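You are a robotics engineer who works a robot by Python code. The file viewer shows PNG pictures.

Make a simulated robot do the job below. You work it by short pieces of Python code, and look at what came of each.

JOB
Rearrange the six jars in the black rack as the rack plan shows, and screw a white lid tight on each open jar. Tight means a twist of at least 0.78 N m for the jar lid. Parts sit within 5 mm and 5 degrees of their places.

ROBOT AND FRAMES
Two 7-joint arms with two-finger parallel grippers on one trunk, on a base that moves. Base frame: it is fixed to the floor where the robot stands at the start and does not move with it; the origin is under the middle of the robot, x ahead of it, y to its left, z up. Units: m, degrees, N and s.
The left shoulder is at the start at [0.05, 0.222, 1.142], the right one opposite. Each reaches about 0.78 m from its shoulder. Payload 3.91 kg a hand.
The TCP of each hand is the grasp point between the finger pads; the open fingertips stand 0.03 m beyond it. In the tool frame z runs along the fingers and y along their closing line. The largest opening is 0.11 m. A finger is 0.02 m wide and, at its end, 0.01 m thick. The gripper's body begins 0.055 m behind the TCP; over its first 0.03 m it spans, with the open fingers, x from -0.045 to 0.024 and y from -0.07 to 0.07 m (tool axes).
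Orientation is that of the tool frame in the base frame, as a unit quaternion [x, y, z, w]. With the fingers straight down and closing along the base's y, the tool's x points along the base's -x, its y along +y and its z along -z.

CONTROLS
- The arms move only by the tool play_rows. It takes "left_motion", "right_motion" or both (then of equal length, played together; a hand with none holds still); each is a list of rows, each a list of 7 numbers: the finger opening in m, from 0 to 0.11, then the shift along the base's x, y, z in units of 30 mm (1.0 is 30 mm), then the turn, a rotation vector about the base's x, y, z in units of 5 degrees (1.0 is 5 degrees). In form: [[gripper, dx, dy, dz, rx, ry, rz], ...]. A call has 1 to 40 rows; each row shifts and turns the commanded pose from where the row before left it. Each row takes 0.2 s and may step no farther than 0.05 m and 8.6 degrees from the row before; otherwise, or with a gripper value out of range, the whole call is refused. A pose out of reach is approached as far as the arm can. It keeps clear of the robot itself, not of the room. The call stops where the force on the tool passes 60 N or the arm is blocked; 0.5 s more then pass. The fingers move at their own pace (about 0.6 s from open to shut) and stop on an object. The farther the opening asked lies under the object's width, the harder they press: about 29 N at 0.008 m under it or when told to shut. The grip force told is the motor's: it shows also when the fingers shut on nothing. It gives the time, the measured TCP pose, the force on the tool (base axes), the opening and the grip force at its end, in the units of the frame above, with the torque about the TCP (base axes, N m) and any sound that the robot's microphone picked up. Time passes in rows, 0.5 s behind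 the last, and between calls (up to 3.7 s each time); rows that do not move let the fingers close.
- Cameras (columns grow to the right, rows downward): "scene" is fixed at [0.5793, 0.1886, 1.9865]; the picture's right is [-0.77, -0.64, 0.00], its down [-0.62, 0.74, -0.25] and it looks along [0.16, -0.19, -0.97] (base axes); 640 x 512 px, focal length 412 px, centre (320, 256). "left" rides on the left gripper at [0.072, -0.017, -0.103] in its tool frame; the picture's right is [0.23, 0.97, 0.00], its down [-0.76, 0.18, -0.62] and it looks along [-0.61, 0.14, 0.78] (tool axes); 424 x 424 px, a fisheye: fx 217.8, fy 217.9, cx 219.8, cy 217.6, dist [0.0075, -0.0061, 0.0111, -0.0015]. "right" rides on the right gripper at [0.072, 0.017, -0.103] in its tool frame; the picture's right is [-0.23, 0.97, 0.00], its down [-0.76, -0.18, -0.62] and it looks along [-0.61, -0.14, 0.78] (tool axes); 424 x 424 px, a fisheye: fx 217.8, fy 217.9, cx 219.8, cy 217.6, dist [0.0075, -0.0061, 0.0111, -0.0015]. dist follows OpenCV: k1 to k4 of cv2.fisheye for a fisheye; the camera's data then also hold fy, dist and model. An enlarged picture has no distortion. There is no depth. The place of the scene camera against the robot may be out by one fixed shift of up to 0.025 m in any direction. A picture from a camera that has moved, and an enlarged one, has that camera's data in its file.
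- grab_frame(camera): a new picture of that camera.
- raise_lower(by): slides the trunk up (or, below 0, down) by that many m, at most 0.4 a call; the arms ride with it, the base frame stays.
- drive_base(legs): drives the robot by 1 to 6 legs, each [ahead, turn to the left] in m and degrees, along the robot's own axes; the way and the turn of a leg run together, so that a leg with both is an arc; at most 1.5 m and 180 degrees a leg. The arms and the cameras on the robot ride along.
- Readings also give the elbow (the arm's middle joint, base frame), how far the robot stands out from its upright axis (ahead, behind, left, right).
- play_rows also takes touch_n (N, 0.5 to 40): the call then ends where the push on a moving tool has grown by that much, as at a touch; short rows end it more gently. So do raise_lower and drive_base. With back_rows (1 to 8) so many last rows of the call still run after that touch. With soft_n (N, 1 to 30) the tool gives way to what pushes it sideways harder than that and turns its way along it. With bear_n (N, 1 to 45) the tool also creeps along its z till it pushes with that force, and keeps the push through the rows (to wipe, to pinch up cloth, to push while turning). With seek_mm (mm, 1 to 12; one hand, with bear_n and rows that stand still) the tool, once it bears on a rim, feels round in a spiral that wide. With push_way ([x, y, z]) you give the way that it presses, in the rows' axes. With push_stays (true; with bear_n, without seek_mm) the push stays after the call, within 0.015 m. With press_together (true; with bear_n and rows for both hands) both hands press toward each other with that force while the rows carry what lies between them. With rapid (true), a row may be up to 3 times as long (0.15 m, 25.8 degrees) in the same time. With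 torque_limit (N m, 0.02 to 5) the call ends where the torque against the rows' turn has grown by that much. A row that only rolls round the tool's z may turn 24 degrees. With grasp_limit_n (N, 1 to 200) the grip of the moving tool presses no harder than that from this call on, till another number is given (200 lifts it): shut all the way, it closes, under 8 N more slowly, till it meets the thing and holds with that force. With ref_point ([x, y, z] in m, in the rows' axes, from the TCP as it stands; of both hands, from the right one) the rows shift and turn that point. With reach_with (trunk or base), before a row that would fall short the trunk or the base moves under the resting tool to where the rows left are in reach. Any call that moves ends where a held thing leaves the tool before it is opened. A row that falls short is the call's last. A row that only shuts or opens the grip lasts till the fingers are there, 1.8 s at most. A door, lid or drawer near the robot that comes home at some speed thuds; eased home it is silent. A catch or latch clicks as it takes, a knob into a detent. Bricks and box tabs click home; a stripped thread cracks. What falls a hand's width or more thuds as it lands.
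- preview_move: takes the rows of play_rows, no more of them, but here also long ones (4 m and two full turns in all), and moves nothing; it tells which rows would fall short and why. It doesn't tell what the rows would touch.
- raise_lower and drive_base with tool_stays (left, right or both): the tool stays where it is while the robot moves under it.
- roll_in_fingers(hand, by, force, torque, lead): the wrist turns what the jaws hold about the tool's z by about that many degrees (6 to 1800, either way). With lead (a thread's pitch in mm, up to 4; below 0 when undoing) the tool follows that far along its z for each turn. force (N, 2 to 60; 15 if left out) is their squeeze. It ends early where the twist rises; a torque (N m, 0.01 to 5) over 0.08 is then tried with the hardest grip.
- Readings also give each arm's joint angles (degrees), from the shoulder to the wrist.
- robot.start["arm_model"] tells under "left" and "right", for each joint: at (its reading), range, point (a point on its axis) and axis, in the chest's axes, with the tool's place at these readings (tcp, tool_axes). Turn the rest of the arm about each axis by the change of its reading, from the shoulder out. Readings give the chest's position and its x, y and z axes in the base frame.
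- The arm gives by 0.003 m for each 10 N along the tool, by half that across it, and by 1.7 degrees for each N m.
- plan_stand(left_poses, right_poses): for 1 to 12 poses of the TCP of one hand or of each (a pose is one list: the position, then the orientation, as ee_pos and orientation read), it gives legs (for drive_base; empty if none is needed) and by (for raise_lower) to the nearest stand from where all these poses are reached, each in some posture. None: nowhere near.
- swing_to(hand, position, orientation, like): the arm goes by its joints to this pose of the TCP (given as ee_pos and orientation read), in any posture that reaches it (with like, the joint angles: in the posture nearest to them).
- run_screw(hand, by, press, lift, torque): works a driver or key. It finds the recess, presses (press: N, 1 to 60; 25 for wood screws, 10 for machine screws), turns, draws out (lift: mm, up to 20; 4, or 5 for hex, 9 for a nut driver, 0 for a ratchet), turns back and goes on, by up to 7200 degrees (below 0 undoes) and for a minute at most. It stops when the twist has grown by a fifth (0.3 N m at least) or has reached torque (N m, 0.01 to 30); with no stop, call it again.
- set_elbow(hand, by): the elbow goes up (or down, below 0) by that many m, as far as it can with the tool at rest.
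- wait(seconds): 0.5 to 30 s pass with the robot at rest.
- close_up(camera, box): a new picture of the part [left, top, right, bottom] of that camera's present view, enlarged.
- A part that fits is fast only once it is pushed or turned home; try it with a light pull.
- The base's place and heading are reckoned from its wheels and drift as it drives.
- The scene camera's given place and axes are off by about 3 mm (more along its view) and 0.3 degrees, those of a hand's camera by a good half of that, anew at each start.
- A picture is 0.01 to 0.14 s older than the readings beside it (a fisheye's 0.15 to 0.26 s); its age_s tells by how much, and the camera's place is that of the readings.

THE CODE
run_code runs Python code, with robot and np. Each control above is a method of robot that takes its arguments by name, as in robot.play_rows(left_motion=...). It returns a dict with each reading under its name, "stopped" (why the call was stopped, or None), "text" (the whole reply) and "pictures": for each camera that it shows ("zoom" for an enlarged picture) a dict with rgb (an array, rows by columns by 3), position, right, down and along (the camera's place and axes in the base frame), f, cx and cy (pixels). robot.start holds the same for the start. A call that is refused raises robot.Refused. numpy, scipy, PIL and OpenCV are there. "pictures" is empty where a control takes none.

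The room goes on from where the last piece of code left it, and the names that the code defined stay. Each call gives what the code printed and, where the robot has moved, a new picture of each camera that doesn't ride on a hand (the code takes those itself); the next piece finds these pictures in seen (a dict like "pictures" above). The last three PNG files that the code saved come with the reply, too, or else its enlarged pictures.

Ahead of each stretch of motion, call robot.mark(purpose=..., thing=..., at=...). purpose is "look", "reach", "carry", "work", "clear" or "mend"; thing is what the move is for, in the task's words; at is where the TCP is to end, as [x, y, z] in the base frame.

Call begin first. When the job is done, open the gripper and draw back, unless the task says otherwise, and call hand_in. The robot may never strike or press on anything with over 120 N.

Request:
begin()

```text
The code runs in /workdir/runs/start0.
clock: 0.0
left_ee_pos: [0.2639, 0.0922, 1.2422]
left_orientation: [0.0, 1.0, -0.002, 0.0]
left_wrist_force: [0.0, 0.3, -0.1]
left_wrist_torque: [0.01, 0.0, 0.02]
left_finger_gap: 0.1099
left_finger_force: 0.0
left_joint angles: [123.4, 28.4, -65.5, 106.3, -46.0, 115.2, -85.0]
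left_elbow: [0.2684, 0.3471, 1.2986]
right_ee_pos: [0.3236, -0.1074, 1.1725]
right_orientation: [0.0, 1.0, -0.001, 0.0]
right_wrist_force: [0.6, 1.6, 0.2]
right_wrist_torque: [0.0, -0.02, 0.03]
right_finger_gap: 0.1102
right_finger_force: 0.0
right_joint angles: [108.2, 31.7, -65.3, 109.6, -61.4, 115.2, -92.1]
right_elbow: [0.2985, -0.3614, 1.2344]
trunk travel left (down, up): [-0.384, 0.099]
robot x, y, heading: [0.0013, 0.0029, -0.1]
stands out: [0.374, 0.293, 0.414, 0.431]
chest position: [-0.0002, -0.0007, 1.1407]
chest axes: [[1.0, 0.0, 0.0], [0.0, 1.0, 0.0], [0.0, 0.0, 1.0]]
at 0 s; pictures: scene
```

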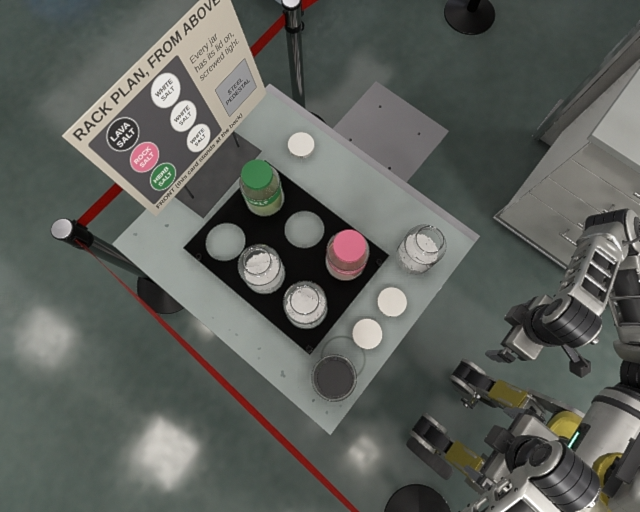

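```python
from PIL import Image
import json
print({k:(v if k not in('pictures','text') else '') for k,v in robot.start.items()})
p=robot.start['pictures']['scene']
print({k:v for k,v in p.items() if k!='rgb'})
def save(p,n):
    Image.fromarray(np.asarray(p['rgb']).astype(np.uint8)).save(n)
z=robot.close_up(camera='scene',box=[50,0,290,230]); save(z['pictures']['zoom'],'a.png')
z2=robot.close_up(camera='scene',box=[170,120,470,430]); save(z2['pictures']['zoom'],'b.png')
print({k:v for k,v in z2['pictures']['zoom'].items() if k!='rgb'}, z2['pictures']['zoom']['rgb'].shape)
```

```text
{'stopped': None, 'text': '', 'clock': 0.0, 'left_ee_pos': [0.2639, 0.0922, 1.2422], 'left_orientation': [0.0, 1.0, -0.002, 0.0], 'left_wrist_force': [0.0, 0.3, -0.1], 'left_wrist_torque': [0.01, 0.0, 0.02], 'left_finger_gap': 0.1099, 'left_finger_force': 0.0, 'left_joint angles': [123.4, 28.4, -65.5, 106.3, -46.0, 115.2, -85.0], 'left_elbow': [0.2684, 0.3471, 1.2986], 'right_ee_pos': [0.3236, -0.1074, 1.1725], 'right_orientation': [0.0, 1.0, -0.001, 0.0], 'right_wrist_force': [0.6, 1.6, 0.2], 'right_wrist_torque': [0.0, -0.02, 0.03], 'right_finger_gap': 0.1102, 'right_finger_force': 0.0, 'right_joint angles': [108.2, 31.7, -65.3, 109.6, -61.4, 115.2, -92.1], 'right_elbow': [0.2985, -0.3614, 1.2344], 'trunk travel left (down, up)': [-0.384, 0.099], 'robot x, y, heading': [0.0013, 0.0029, -0.1], 'stands out': [0.374, 0.293, 0.414, 0.431], 'chest position': [-0.0002, -0.0007, 1.1407], 'chest axes': [[1.0, 0.0, 0.0], [0.0, 1.0, 0.0], [0.0, 0.0, 1.0]], 'pictures': '', 'arm_model': {'left': {'at': [123.36, 28.43, -65.45, 106.27, -46.03, 115.16, -85.04], 'range': [[-66.0, 170.0], [-23.0, 147.0], [-147.0, 147.0], [2.0, 144.0], [-164.0, 164.0], [-115.0, 115.0], [-172.0, 172.0]], 'point': [[0.05, 0.1578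, 0.0], [0.05, 0.2222, 0.0], [0.1156, 0.2647, 0.0432], [0.2713, 0.3479, 0.1556], [0.2789, 0.2695, 0.2075], [0.2637, 0.093, 0.2909], [0.2637, 0.0929, 0.2359]], 'axis': [[0.0, -1.0, 0.0], [-0.5499, 0.0, 0.8352], [-0.7345, -0.4761, -0.4836], [0.6654, -0.3653, -0.651], [0.0779, 0.9013, -0.4262], [0.9963, -0.086, 0.0001], [0.0, 0.0011, 1.0]], 'slides': [False, False, False, False, False, False, False], 'tcp': [0.2637, 0.0928, 0.1009], 'tool_axes': [[-1.0, -0.0005, 0.0], [-0.0005, 1.0, -0.0011], [0.0, -0.0011, -1.0]]}, 'right': {'at': [108.2, 31.73, -65.31, 109.63, -61.37, 115.16, -92.08], 'range': [[-66.0, 170.0], [-23.0, 147.0], [-147.0, 147.0], [2.0, 144.0], [-164.0, 164.0], [-115.0, 115.0], [-172.0, 172.0]], 'point': [[0.05, -0.1578, 0.0], [0.05, -0.2222, 0.0], [0.1221, -0.2692, 0.0237], [0.2969, -0.3633, 0.09], [0.3174, -0.2847, 0.1379], [0.3239, -0.1075, 0.2211], [0.3239, -0.1075, 0.1661]], 'axis': [[0.0, -1.0, 0.0], [0.3124, 0.0, -0.9499], [0.808, -0.5259, 0.2657], [-0.4926, -0.3553, 0.7944], [0.0331, 0.9045, 0.4251], [-0.9993, 0.0367, -0.0001], [0.0001, -0.0001, -1.0]], 'slides': [False, False, False, False, False, False, False], 'tcp': [0.3239, -0.1075, 0.0311], 'tool_axes': [[-1.0, 0.0004, -0.0001], [0.0004, 1.0, -0.0001], [0.0001, -0.0001, -1.0]]}}}
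{'position': array([0.5793, 0.1886, 1.9865]), 'right': array([-0.7656, -0.6433,  0.    ]), 'down': array([-0.6236,  0.7421, -0.2456]), 'along': array([ 0.158 , -0.188 , -0.9694]), 'f': 411.9, 'cx': 320.0, 'cy': 256.0, 'age_s': 0.066}
{'position': array([0.5793, 0.1886, 1.9865]), 'right': array([-0.7656, -0.6433,  0.    ]), 'down': array([-0.6236,  0.7421, -0.2456]), 'along': array([ 0.158 , -0.188 , -0.9694]), 'f': 680.3, 'cx': 320.0, 'cy': 224.6, 'age_s': 0.066} (512, 640, 3)
at 0 s; pictures: a.png, b.png
```

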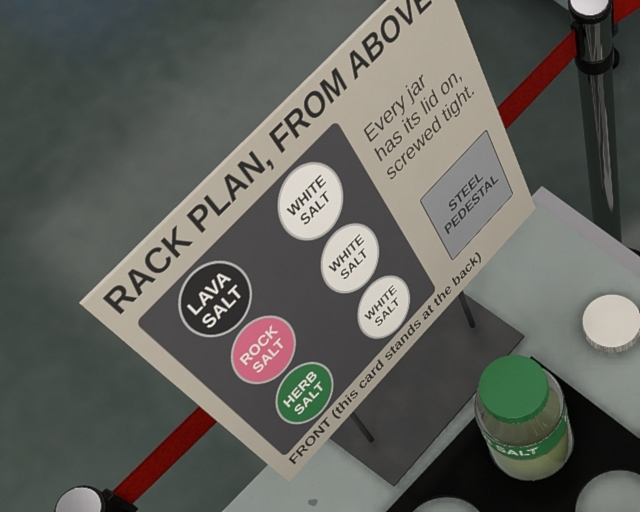

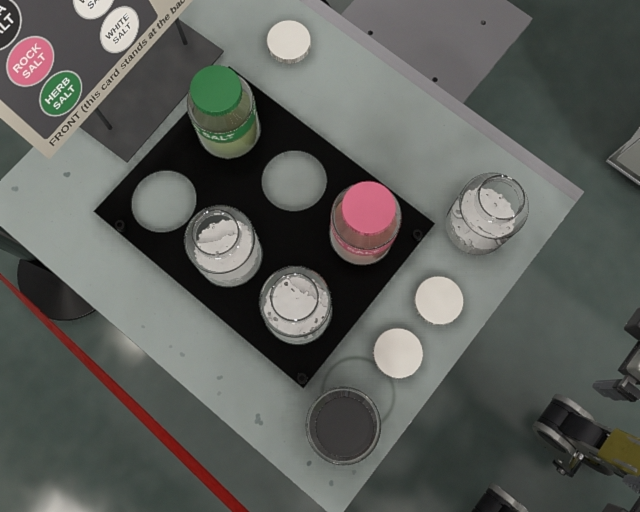

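```python
def zoom(box,n=None,cam='scene'):
    z=robot.close_up(camera=cam,box=box)['pictures']['zoom']
    if n: save(z,n)
    return z
zA=zoom([295,320,395,410],'a.png')
zB=zoom([375,200,475,290],'b.png')
zC=zoom([270,70,460,200],'c.png')
```

```text
at 0 s; pictures: a.png, b.png, c.png
```

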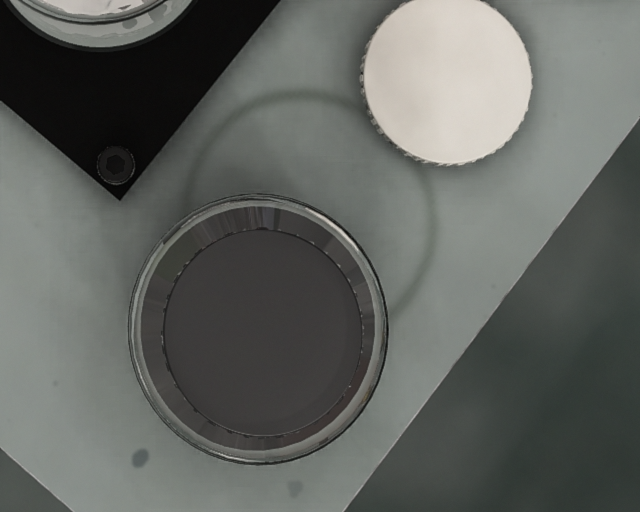

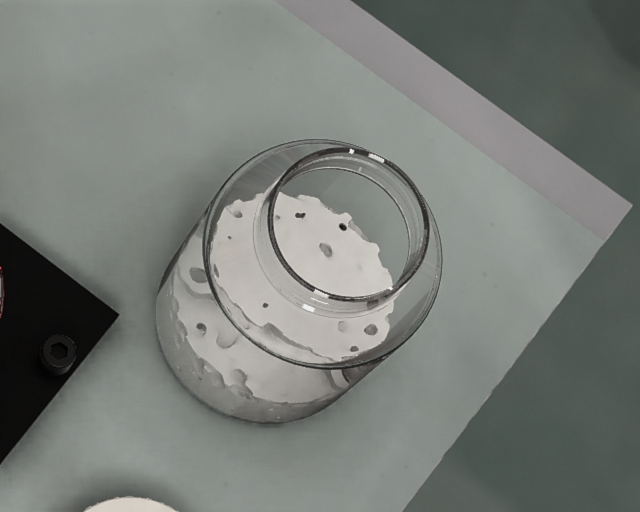

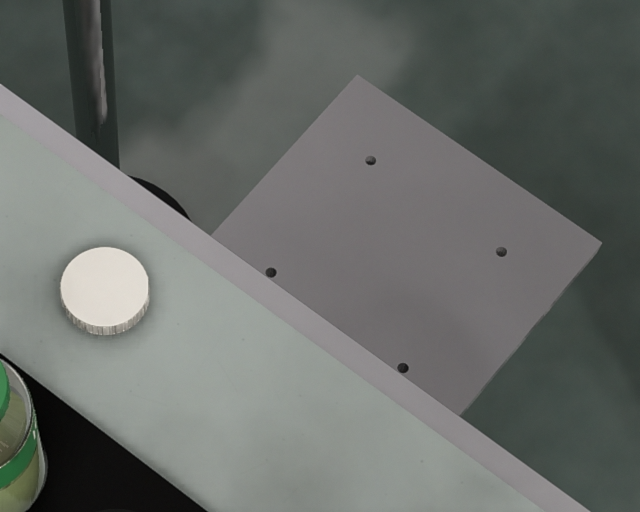

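```python
zD=zoom([180,145,330,275],'a.png')
zE=zoom([225,215,395,355],'b.png')
pl=robot.grab_frame(camera='left')['pictures']['left']; pr=robot.grab_frame(camera='right')['pictures']['right']
Image.fromarray(np.hstack([pl['rgb'],pr['rgb']]).astype(np.uint8)).resize((1696,848),Image.LANCZOS).save('c.png')
print({k:v for k,v in pl.items() if k!='rgb'});print({k:v for k,v in pr.items() if k!='rgb'})
```

```text
{'position': array([0.1919, 0.0767, 1.3458]), 'right': array([-0.2276,  0.9737, -0.0011]), 'down': array([0.7606, 0.1785, 0.6241]), 'along': array([ 0.6079,  0.1412, -0.7813]), 'f': 217.8, 'cx': 219.8, 'cy': 217.6, 'fy': 217.9, 'dist': array([ 0.0075, -0.0061,  0.0111, -0.0015]), 'model': 'fisheye', 'age_s': 0.21}
{'position': array([ 0.2525, -0.0895,  1.2748]), 'right': array([2.299e-01, 9.733e-01, 2.000e-04]), 'down': array([ 0.7614, -0.1799,  0.6228]), 'along': array([ 0.6061, -0.143 , -0.7824]), 'f': 217.8, 'cx': 219.8, 'cy': 217.6, 'fy': 217.9, 'dist': array([ 0.0075, -0.0061,  0.0111, -0.0015]), 'model': 'fisheye', 'age_s': 0.232}
at 0 s; pictures: a.png, b.png, c.png
```

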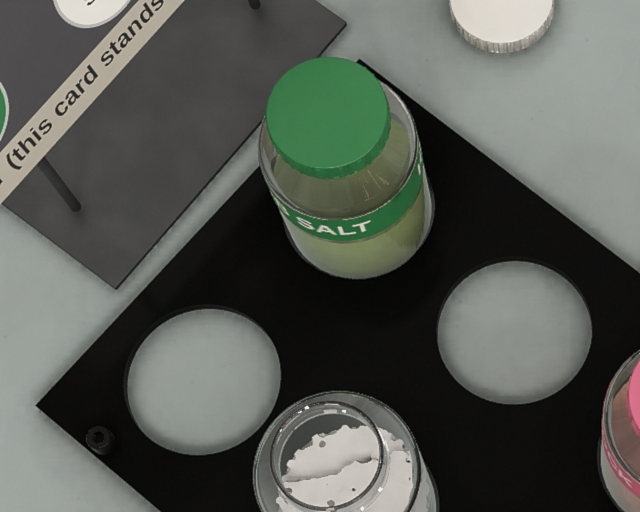

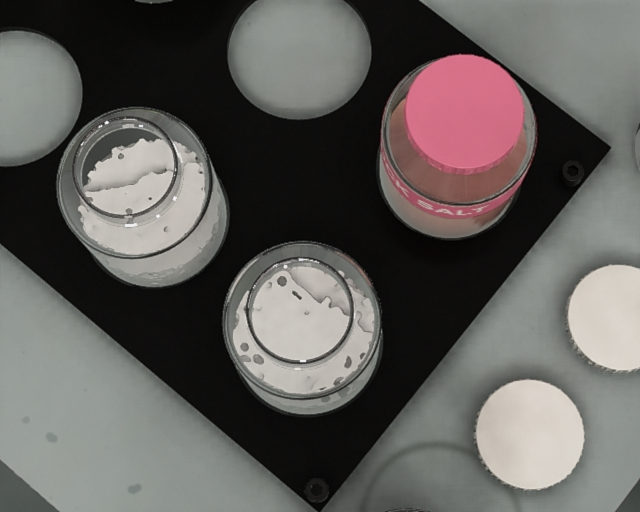

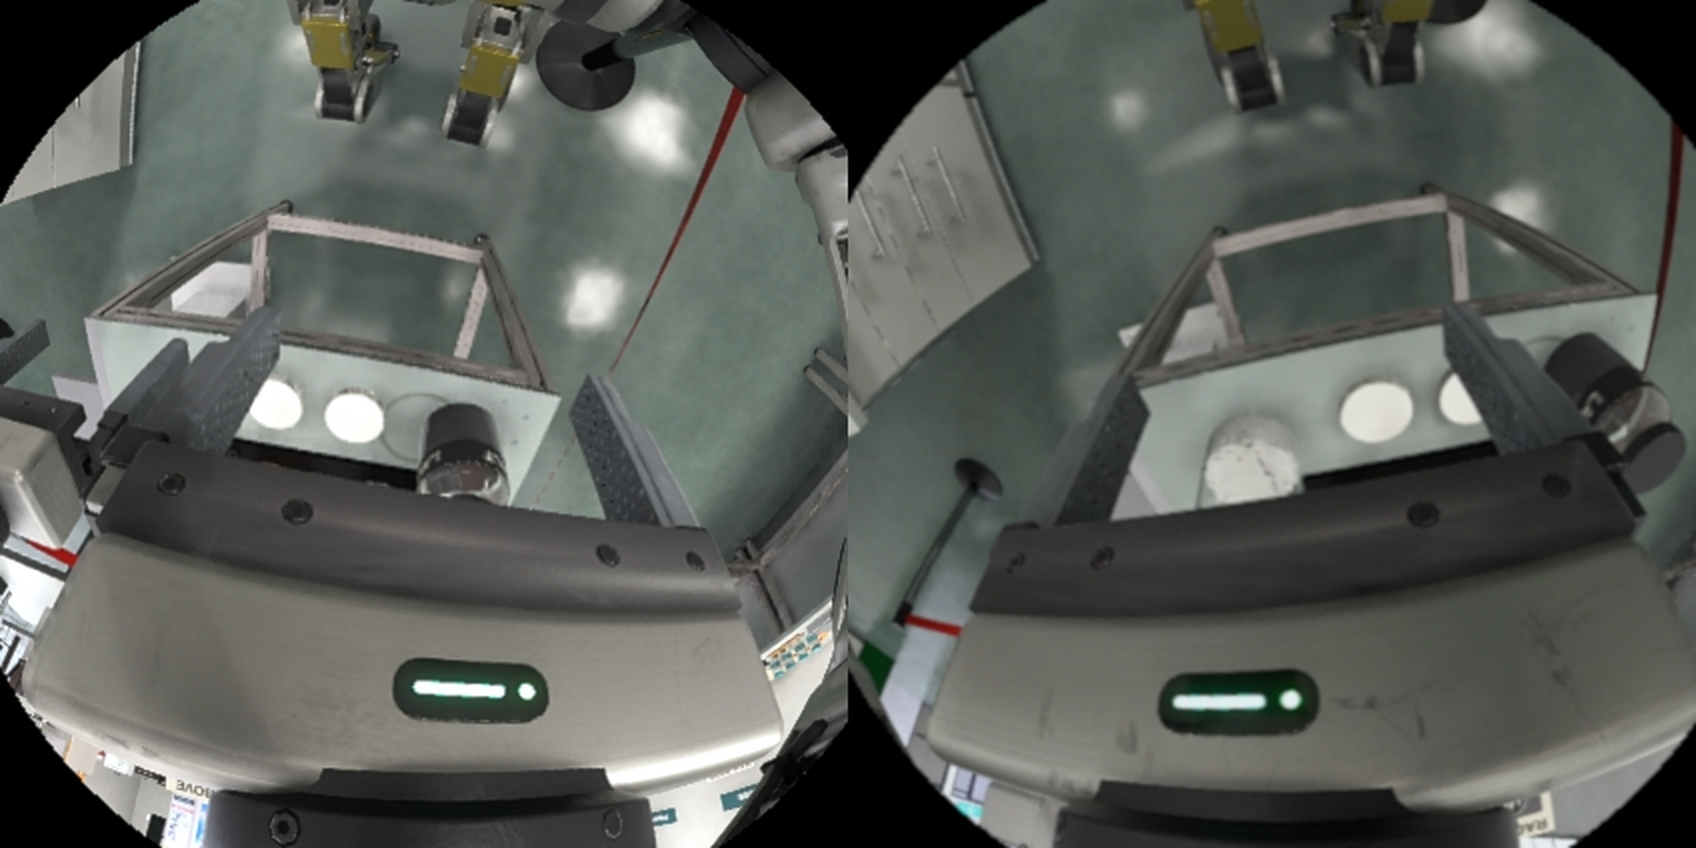

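```python
import cv2
def ray(p,u,v):
    if p.get('model')=='fisheye':
        K=np.array([[p['f'],0,p['cx']],[0,p['fy'],p['cy']],[0,0,1]])
        xy=cv2.fisheye.undistortPoints(np.array([[[u,v]]],float),K,np.array(p['dist'],float))[0,0]
    else:
        xy=[(u-p['cx'])/p['f'],(v-p['cy'])/p.get('fy',p['f'])]
    d=xy[0]*np.array(p['right'])+xy[1]*np.array(p['down'])+np.array(p['along'])
    return np.array(p['position'],float),d/np.linalg.norm(d)
def proj(p,X,off=np.zeros(3)):
    X=np.atleast_2d(X)-np.array(p['position'])-off
    c=np.stack([X@np.array(p['right']),X@np.array(p['down']),X@np.array(p['along'])],1)
    if p.get('model')=='fisheye':
        r=np.hypot(c[:,0],c[:,1]); th=np.arctan2(r,c[:,2]); k=p['dist']
        td=th*(1+k[0]*th**2+k[1]*th**4+k[2]*th**6+k[3]*th**8)
        return np.stack([p['cx']+p['f']*td*c[:,0]/r,p['cy']+p['fy']*td*c[:,1]/r],1)
    return np.stack([p['cx']+p['f']*c[:,0]/c[:,2],p['cy']+p.get('fy',p['f'])*c[:,1]/c[:,2]],1)
def tri(rays):
    A=np.zeros((3,3));b=np.zeros(3)
    for o,d in rays:
        M=np.eye(3)-np.outer(d,d);A+=M;b+=M@o
    X=np.linalg.solve(A,b)
    return X,[float(np.linalg.norm(np.cross(X-o,d))) for o,d in rays]
def info(p): print({k:v for k,v in p.items() if k!='rgb'},p['rgb'].shape)
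L1=zoom([110,140,290,270],'a.png','left'); info(L1)
R1=zoom([150,140,330,270],'b.png','right'); info(R1)
R2=zoom([304,130,424,260],'c.png','right'); info(R2)
```

```text
{'position': array([0.1919, 0.0767, 1.3458]), 'right': array([-0.2276,  0.9737, -0.0011]), 'down': array([0.7606, 0.1785, 0.6241]), 'along': array([ 0.6079,  0.1412, -0.7813]), 'f': 457.8, 'cx': 264.1, 'cy': 243.9, 'age_s': 0.21} (424, 424, 3)
{'position': array([ 0.2525, -0.0895,  1.2748]), 'right': array([2.299e-01, 9.733e-01, 2.000e-04]), 'down': array([ 0.7614, -0.1799,  0.6228]), 'along': array([ 0.6061, -0.143 , -0.7824]), 'f': 457.3, 'cx': 158.4, 'cy': 243.7, 'age_s': 0.232} (424, 424, 3)
{'position': array([ 0.2525, -0.0895,  1.2748]), 'right': array([2.299e-01, 9.733e-01, 2.000e-04]), 'down': array([ 0.7614, -0.1799,  0.6228]), 'along': array([ 0.6061, -0.143 , -0.7824]), 'f': 403.6, 'cx': -165.0, 'cy': 280.9, 'age_s': 0.232} (424, 424, 3)
at 0 s; pictures: a.png, b.png, c.png
```

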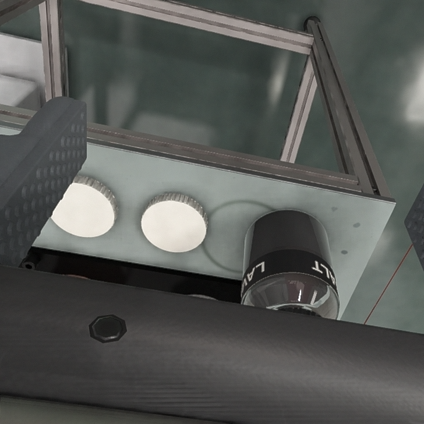

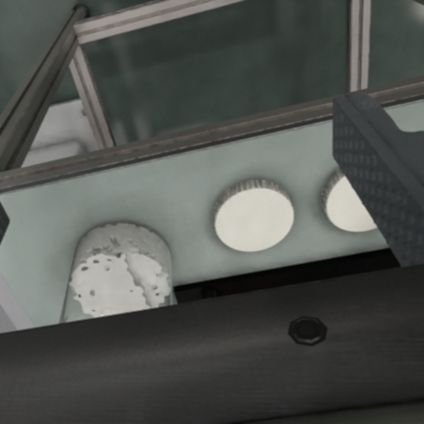

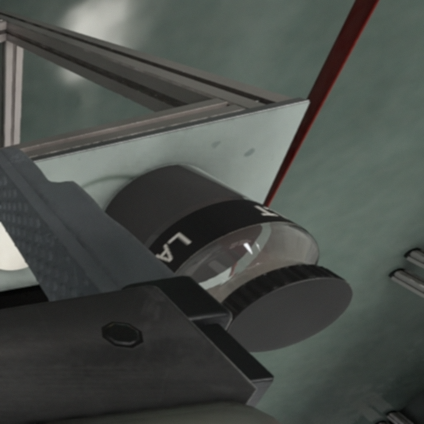

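```python
np.set_printoptions(precision=4,suppress=True)
S0=robot.start['pictures']['scene']
for n,l,r,s in [('corner',(L1,396.5,203),(R2,309.5,99),(S0,331,434)),
              ('st1',(L1,334.5,209),(R2,217,144),(zA,295,489)),
              ('st2',(L1,356,224),(R2,250,152),(zA,140,458)),
              ('lidA',(L1,82,210),(R1,254,220),(S0,392,302))]:
    X,e=tri([ray(*l),ray(*r)])
    o,d=ray(*s); t=(X[2]-o[2])/d[2]
    print(n,X,e,'scene',o+t*d,'diff',X-(o+t*d))
L2=zoom([115,170,200,240],None,'left'); L3=zoom([220,180,290,250],None,'left')
R3=zoom([235,170,315,235],None,'right'); R4=zoom([360,135,420,195],None,'right')
L4=zoom([25,140,95,210],None,'left'); R5=zoom([165,195,245,265],None,'right')
def mosaic(ps,n,s=2):
    im=np.hstack([p['rgb'] for p in ps]).astype(np.uint8)
    Image.fromarray(im).resize((im.shape[1]*s,im.shape[0]*s),Image.LANCZOS).save(n)
mosaic([L2,R3],'a.png');mosaic([L3,R4],'b.png');mosaic([L4,R5],'c.png')
```

```text
corner [0.4419 0.2922 0.901 ] [0.0016509951470588381, 0.001650995147058882] scene [0.4461 0.3052 0.901 ] diff [-0.0043 -0.013   0.    ]
st1 [0.4647 0.224  0.9044] [0.0011811941184649744, 0.0011811941184649499] scene [0.4696 0.2397 0.9044] diff [-0.005  -0.0156 -0.    ]
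st2 [0.4791 0.2556 0.9054] [0.0008163090996391569, 0.0008163090996390689] scene [0.5297 0.2733 0.9054] diff [-0.0506 -0.0177  0.    ]
lidA [ 0.5258 -0.0585  0.9141] [0.0009459703226649954, 0.0009459703226651379] scene [ 0.5304 -0.0455  0.9141] diff [-0.0046 -0.013   0.    ]
at 0 s; pictures: a.png, b.png, c.png
```

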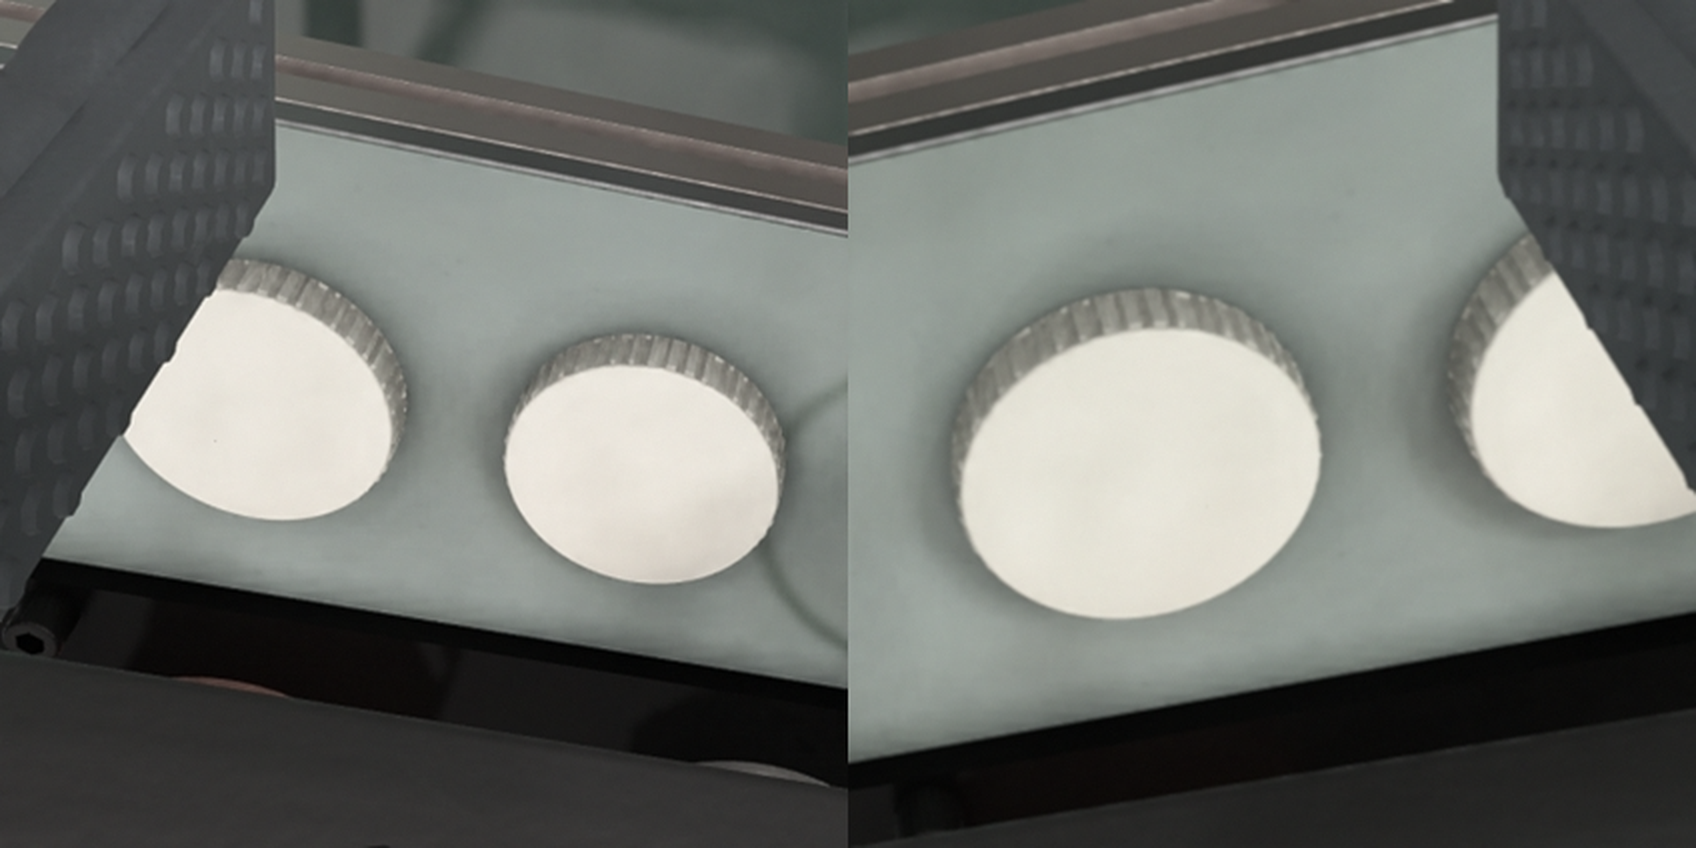

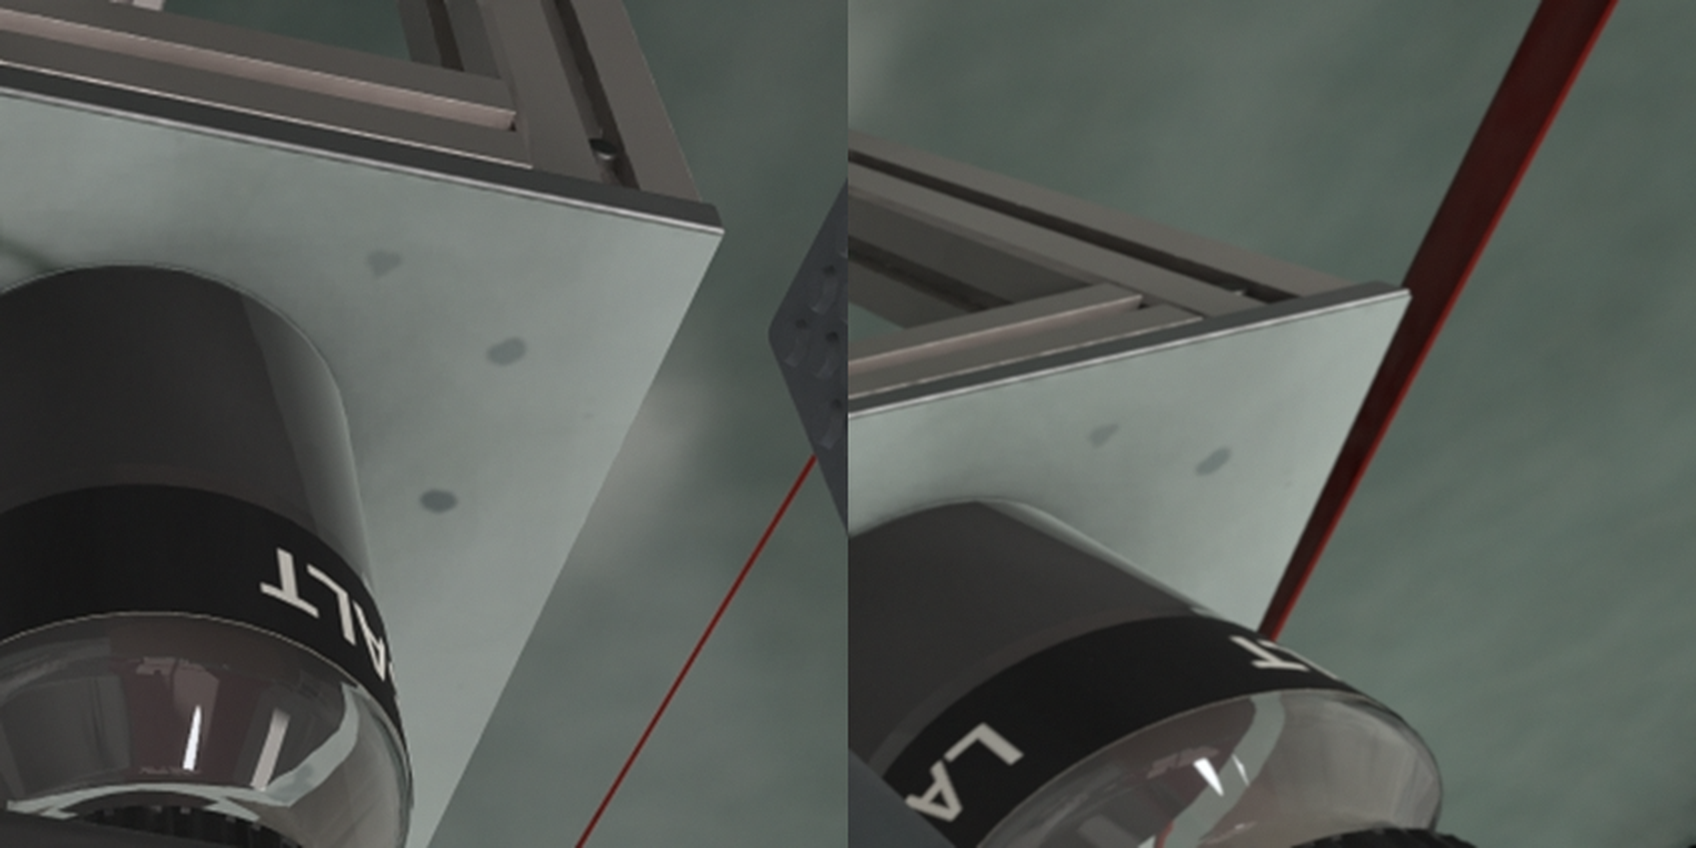

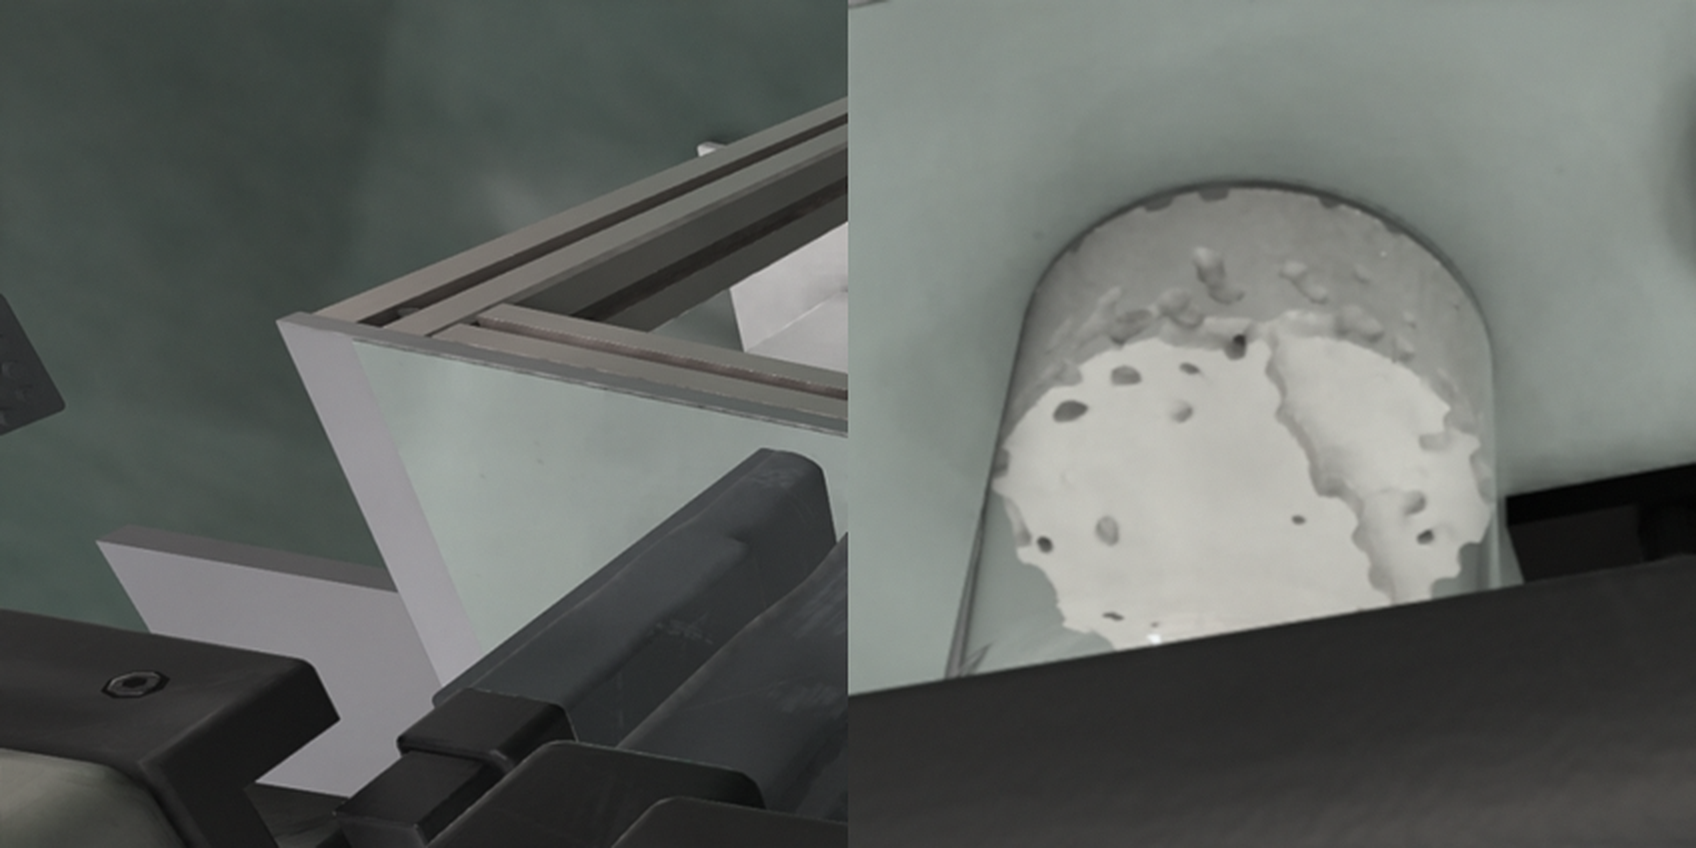

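```python
zF=zoom([280,365,380,445],'a.png')
zG=zoom([335,275,435,355],'b.png')
zH=zoom([235,115,335,195],'c.png')
```

```text
at 0 s; pictures: a.png, b.png, c.png
```

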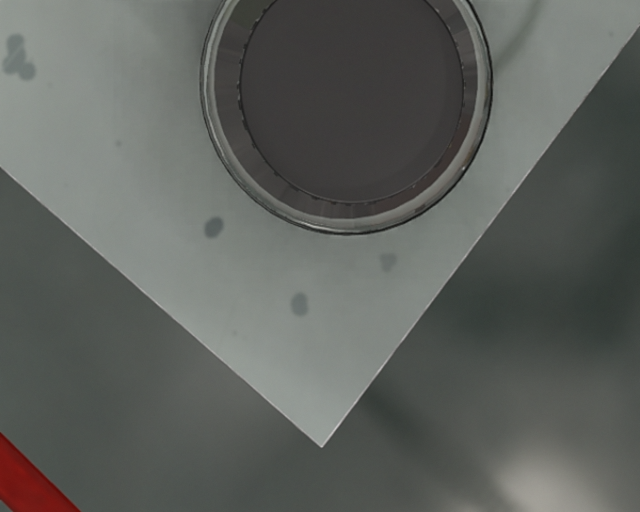

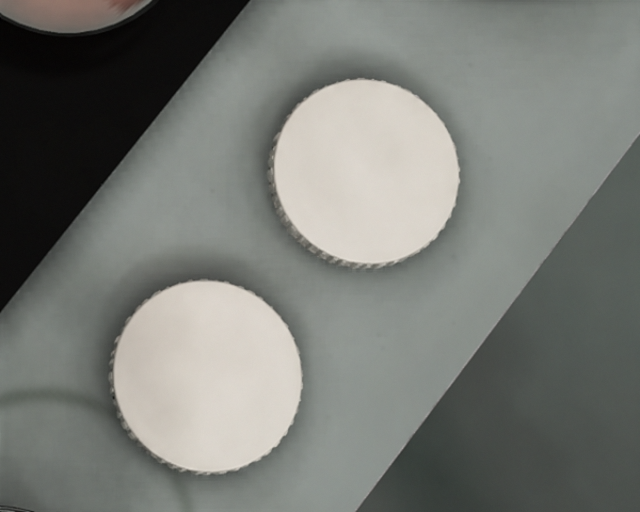

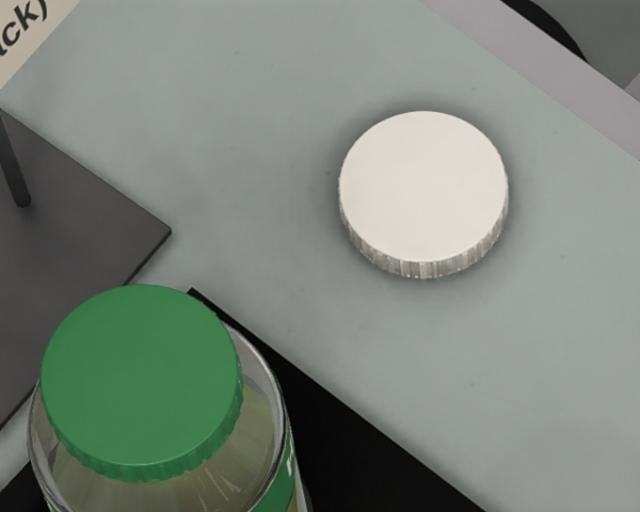

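```python
from scipy.optimize import least_squares
from scipy.spatial.transform import Rotation as Rot
from scipy import ndimage as ndi
CAL={'scene':np.zeros(6),'left':np.zeros(6),'right':np.zeros(6)}
def camR(p): 
    M=np.stack([p['right'],p['down'],p['along']],1); u,s,vt=np.linalg.svd(M); return u@vt
def fix(p,cam,cal=None):
    c=(cal or CAL)[cam]; M=camR(p); q=dict(p)
    q['position']=np.array(p['position'])+(c[:3] if cam=='scene' else M@c[:3])
    M2=M@Rot.from_rotvec(c[3:]).as_matrix()
    q['right'],q['down'],q['along']=M2.T
    return q
def onz(p,uv,z):
    uv=np.atleast_2d(np.array(uv,float))
    if p.get('model')=='fisheye':
        K=np.array([[p['f'],0,p['cx']],[0,p['fy'],p['cy']],[0,0,1]])
        xy=cv2.fisheye.undistortPoints(uv[None],K,np.array(p['dist'],float))[0]
    else: xy=(uv-[p['cx'],p['cy']])/p['f']
    d=xy[:,:1]*p['right']+xy[:,1:]*p['down']+p['along']
    o=np.array(p['position']);t=(z-o[2])/d[:,2]
    return o+t[:,None]*d
def bright_edge(p,c,rmax,angs,thr=None):
    g=np.asarray(p['rgb'],float)[:,:,0]; out=[]
    for a in np.radians(angs):
        r=np.arange(0,rmax,0.25); x=c[0]+r*np.cos(a); y=c[1]+r*np.sin(a)
        v=ndi.map_coordinates(g,[y,x],order=1,mode='nearest'); v0=np.median(v[:60])
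        i=np.argmax(v<v0-35)
        if i==0: continue
        dv=-np.gradient(ndi.gaussian_filter1d(v,2)); j=max(i-8,0)+np.argmax(dv[max(i-8,0):i+8])
        out.append([x[j],y[j]])
    return np.array(out)
def circfit(P):
    A=np.c_[2*P[:,0],2*P[:,1],np.ones(len(P))];s=np.linalg.lstsq(A,(P[:,:2]**2).sum(1),rcond=None)[0]
    r=np.sqrt(s[2]+s[0]**2+s[1]**2);return s[:2],r,np.std(np.hypot(*(P[:,:2]-s[:2]).T)-r)
h=lambda x,y,k=0:(x/2-424*k-0.25,y/2-0.25)
PT=[('cFL','left',L3,h(724,233)),('cFL','right',R4,h(1411,293,1)),('cFL','scene',zF,(322,447)),
 ('s1','left',L3,h(383,262)),('s1','right',R4,h(1102,434,1)),('s1','scene',zF,(388,262)),
 ('s2','left',L3,h(506,351)),('s2','right',R4,h(1213,461,1)),('s2','scene',zF,(299.5,304)),
 ('s3','left',L3,h(438,501)),('s3','scene',zF,(213,227)),
 ('cFR','left',L4,h(352,340)),('cFR','scene',zB,(602,241))]
al=np.arange(0,360,15)
CI=[('lidA','scene',zG,bright_edge(zG,(367,172),120,al)),('lidB','scene',zG,bright_edge(zG,(208,376),120,al)),
 ('lidC','scene',zH,bright_edge(zH,(424,186),120,al)),
 ('lidA','right',R3,bright_edge(R3,h(1140,475,1),120,al)),('lidB','left',L2,bright_edge(L2,h(642,473),100,al)),
 ('lidA','left',L2,bright_edge(L2,h(270,410),100,np.arange(-100,160,12))),('lidB','right',R3,bright_edge(R3,h(1580,420,1),100,np.arange(55,240,10)))]
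for n,c,p,uv in CI: print(n,c,circfit(onz(p,uv,0.917)))
def bundle():
    pn=sorted({o[0] for o in PT}); cn=sorted({o[0] for o in CI})
    x0=np.r_[np.zeros(18),0.9,0.917,0.038]
    for n in pn: o=[o for o in PT if o[0]==n][0]; x0=np.r_[x0,onz(o[2],o[3],0.9)[0,:2]]
    for n in cn: o=[o for o in CI if o[0]==n][0]; x0=np.r_[x0,circfit(onz(o[2],o[3],0.917))[0]]
    def res(x):
        cal={'scene':x[:6],'left':x[6:12],'right':x[12:18]}
        r=[x[:3]/0.015,x[3:6]/np.radians(.25),x[6:9]/.0015,x[9:12]/np.radians(.17),x[12:15]/.0015,x[15:18]/np.radians(.17)]
        for n,c,p,uv in PT:
            i=21+2*pn.index(n); r.append((onz(fix(p,c,cal),uv,x[18])[0,:2]-x[i:i+2])/0.0005)
        for n,c,p,uv in CI:
            i=21+2*len(pn)+2*cn.index(n); P=onz(fix(p,c,cal),uv,x[19]); r.append((np.hypot(*(P[:,:2]-x[i:i+2]).T)-x[20])/0.0007)
        return np.concatenate(r)
    s=least_squares(res,x0,x_scale=0.001); sd=np.sqrt(np.diag(np.linalg.inv(s.jac.T@s.jac)))
    x=s.x; print('cost',s.cost,len(s.fun));print(x[:18].reshape(3,6));print(sd[:18].reshape(3,6));print(x[18:21],sd[18:21])
    for i,n in enumerate(pn+cn): print(n,x[21+2*i:23+2*i],sd[21+2*i:23+2*i])
    return x
x=bundle(); CAL={'scene':x[:6],'left':x[6:12],'right':x[12:18]}
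```

```text
lidA scene (array([ 0.5306, -0.046 ]), np.float64(0.03763835340270742), np.float64(0.0002221137271337462))
lidB scene (array([0.529 , 0.0599]), np.float64(0.03771475445334737), np.float64(0.00021134579448707147))
lidC scene (array([ 1.0091, -0.2381]), np.float64(0.03767016651455163), np.float64(0.0003040960252465238))
lidA right (array([ 0.5241, -0.0591]), np.float64(0.037368318846924355), np.float64(0.00012799001256387824))
lidB left (array([0.5256, 0.0457]), np.float64(0.03735731596213349), np.float64(0.0001553594022823951))
lidA left (array([ 0.5264, -0.0595]), np.float64(0.03748893975063738), np.float64(0.0003063463315439726))
lidB right (array([0.5231, 0.0459]), np.float64(0.03712846397863406), np.float64(9.639719113325396e-05))
cost 11.317812997316343 205
[[-0.0016 -0.0096 -0.0065  0.002   0.005   0.0034]
 [ 0.0002 -0.0006 -0.0003  0.0003  0.002  -0.0012]
 [ 0.0003  0.0006  0.0003 -0.001   0.0005  0.001 ]]
[[0.0054 0.0038 0.0078 0.0031 0.0034 0.0025]
 [0.0014 0.0013 0.0012 0.0022 0.0023 0.0018]
 [0.0013 0.0013 0.0013 0.0024 0.0026 0.0018]]
[0.9004 0.9163 0.0375] [0.0051 0.005  0.0004]
cFL [0.4437 0.2935] [0.003  0.0038]
cFR [ 0.4509 -0.336 ] [0.0032 0.0041]
s1 [0.4667 0.226 ] [0.0032 0.003 ]
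s2 [0.483  0.2597] [0.0034 0.0034]
s3 [0.5268 0.2594] [0.0039 0.0034]
lidA [ 0.5261 -0.0587] [0.0038 0.0015]
lidB [0.5251 0.0468] [0.0038 0.0015]
lidC [ 1.0016 -0.2521] [0.0093 0.0035]
at 0 s; pictures: none, as the robot has not moved
```

```python
zI=zoom([180,205,280,285],'a.png')
zJ=zoom([278,205,378,285],'b.png')
zK=zoom([228,238,338,334],'c.png')
```

```text
at 0 s; pictures: a.png, b.png, c.png
```

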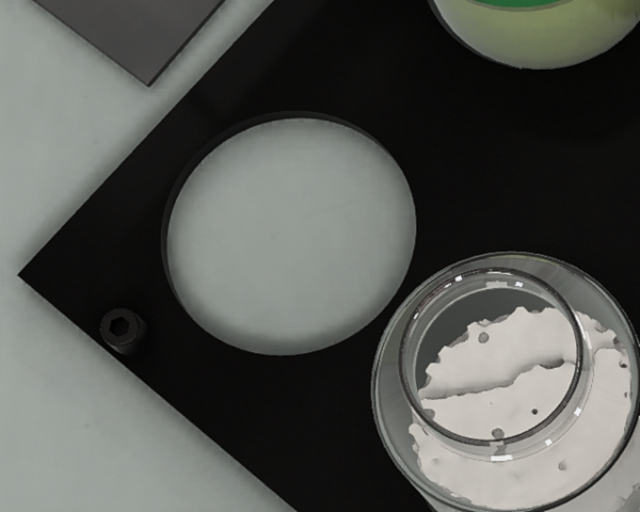

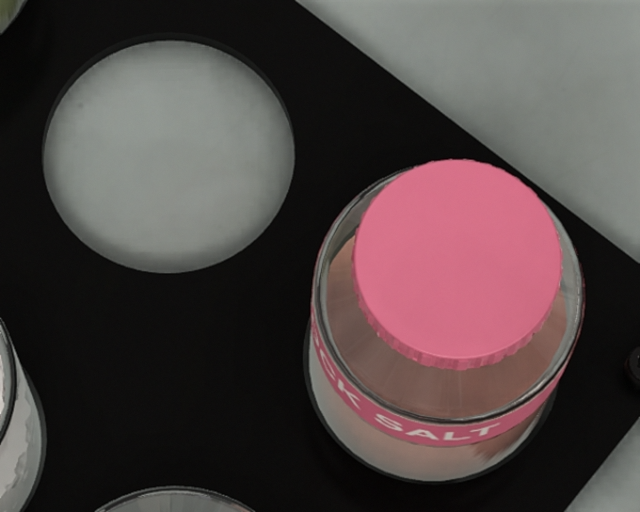

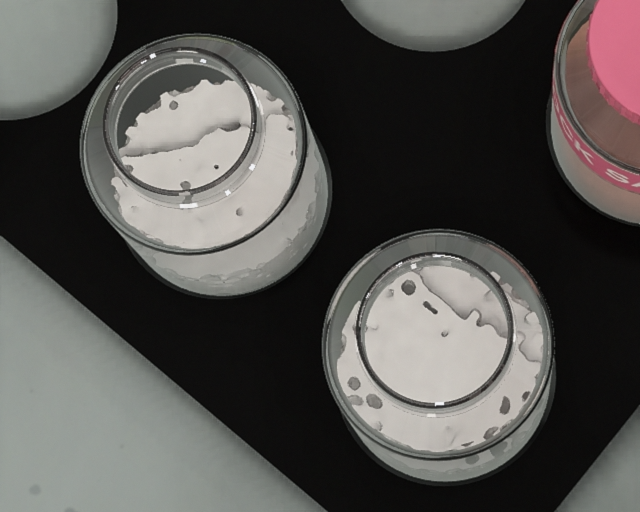

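```python
def edge_pts(p,c,r0,r1,angs,fn=None,sign=-1):
    im=np.asarray(p['rgb'],float); g=fn(im) if fn else im.mean(2); out=[]
    for a in np.radians(angs):
        r=np.arange(r0,r1,0.25); x=c[0]+r*np.cos(a); y=c[1]+r*np.sin(a)
        v=ndi.map_coordinates(g,[y,x],order=1,mode='nearest')
        j=np.argmax(sign*np.gradient(ndi.gaussian_filter1d(v,3))); out.append([x[j],y[j]])
    return np.array(out)
SC=lambda p:fix(p,'scene')
for n,p,c,near,far in [('BL',zI,(292,236),np.arange(-15,140,6),np.arange(175,310,6)),('MR',zJ,(168,156),np.arange(25,175,6),np.arange(215,350,6))]:
    a=edge_pts(p,c,100,140,near);b=edge_pts(p,c,100,140,far)
    for zt in (0.908,0.91,0.912,0.915):
        P=np.r_[onz(SC(p),a,zt),onz(SC(p),b,0.9004)]
        print(n,zt,circfit(P))
pk=edge_pts(zJ,(458,259),85,112,np.arange(160,380,8),fn=lambda im:im[:,:,0]-im[:,:,1])
gr=edge_pts(zH,(140,375),75,112,np.arange(180,360,8),fn=lambda im:im[:,:,1]-im[:,:,0])
for z in (1.04,1.05,1.06,1.07,1.08):
    print(z,'pink',circfit(onz(SC(zJ),np.r_[pk,[[458,359]]],z))[:2],'green',circfit(onz(SC(zH),np.r_[gr,[[140,465]]],z))[:2],
      'lava',circfit(onz(SC(zA),[(164,335),(262,230),(361,333),(263,435),(194,260),(333,405)],z))[:2])
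print('rack corners',onz(SC(zI),(18,275),0.91),onz(SC(zA),(120,200),0.91),onz(SC(zB),(119,314),0.91),onz(SC(zH),(192,287),0.91))
# lava lid from right cam
R6=zoom([370,195,424,255],None,'right'); mosaic([R6],'a.png')
def gam(p): q=dict(p); q['rgb']=(255*(np.asarray(p['rgb'],float)/255)**0.5); return q
mosaic([gam(zI),gam(zJ)],'b.png',1)
```

```text
BL 0.908 (array([0.9732, 0.0987]), np.float64(0.05351904873582221), np.float64(0.00013061007711176405))
BL 0.91 (array([0.9729, 0.0988]), np.float64(0.053756149209002714), np.float64(6.182223534549592e-05))
BL 0.912 (array([0.9726, 0.0988]), np.float64(0.053994413771430466), np.float64(7.131945174261266e-05))
BL 0.915 (array([0.9721, 0.0989]), np.float64(0.05435395862794007), np.float64(0.0001821702926059847))
MR 0.908 (array([ 0.8318, -0.0657]), np.float64(0.05359701045686125), np.float64(0.0001075272817837892))
MR 0.91 (array([ 0.8315, -0.0655]), np.float64(0.05379317670407621), np.float64(5.3367051862059703e-05))
MR 0.912 (array([ 0.8313, -0.0654]), np.float64(0.05399027628448796), np.float64(8.860787020133677e-05))
MR 0.915 (array([ 0.831 , -0.0651]), np.float64(0.054287652703181505), np.float64(0.00020083352686942987))
1.04 pink (array([ 0.6914, -0.0726]), np.float64(0.03878957005536989)) green (array([ 0.984 , -0.0698]), np.float64(0.03845393978134527)) lava (array([0.5264, 0.1835]), np.float64(0.037813999959151905))
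1.05 pink (array([ 0.6902, -0.0699]), np.float64(0.038376913693254196)) green (array([ 0.9797, -0.0672]), np.float64(0.038044853965800915)) lava (array([0.527 , 0.1835]), np.float64(0.03741172203654618))
1.06 pink (array([ 0.689 , -0.0672]), np.float64(0.0379642573311177)) green (array([ 0.9753, -0.0645]), np.float64(0.03763576815029334)) lava (array([0.5275, 0.1834]), np.float64(0.03700944411394012))
1.07 pink (array([ 0.6878, -0.0645]), np.float64(0.037551600968994264)) green (array([ 0.971 , -0.0619]), np.float64(0.03722668233480639)) lava (array([0.5281, 0.1834]), np.float64(0.036607166191326514))
1.08 pink (array([ 0.6865, -0.0619]), np.float64(0.037138944606867084)) green (array([ 0.9667, -0.0592]), np.float64(0.03681759651927582)) lava (array([0.5286, 0.1833]), np.float64(0.03620488826872189))
rack corners [[1.0469 0.1855 0.91  ]] [[0.6036 0.1813 0.91  ]] [[ 0.6071 -0.1553  0.91  ]] [[ 1.0505 -0.1507  0.91  ]]
at 0 s; pictures: a.png, b.png
```

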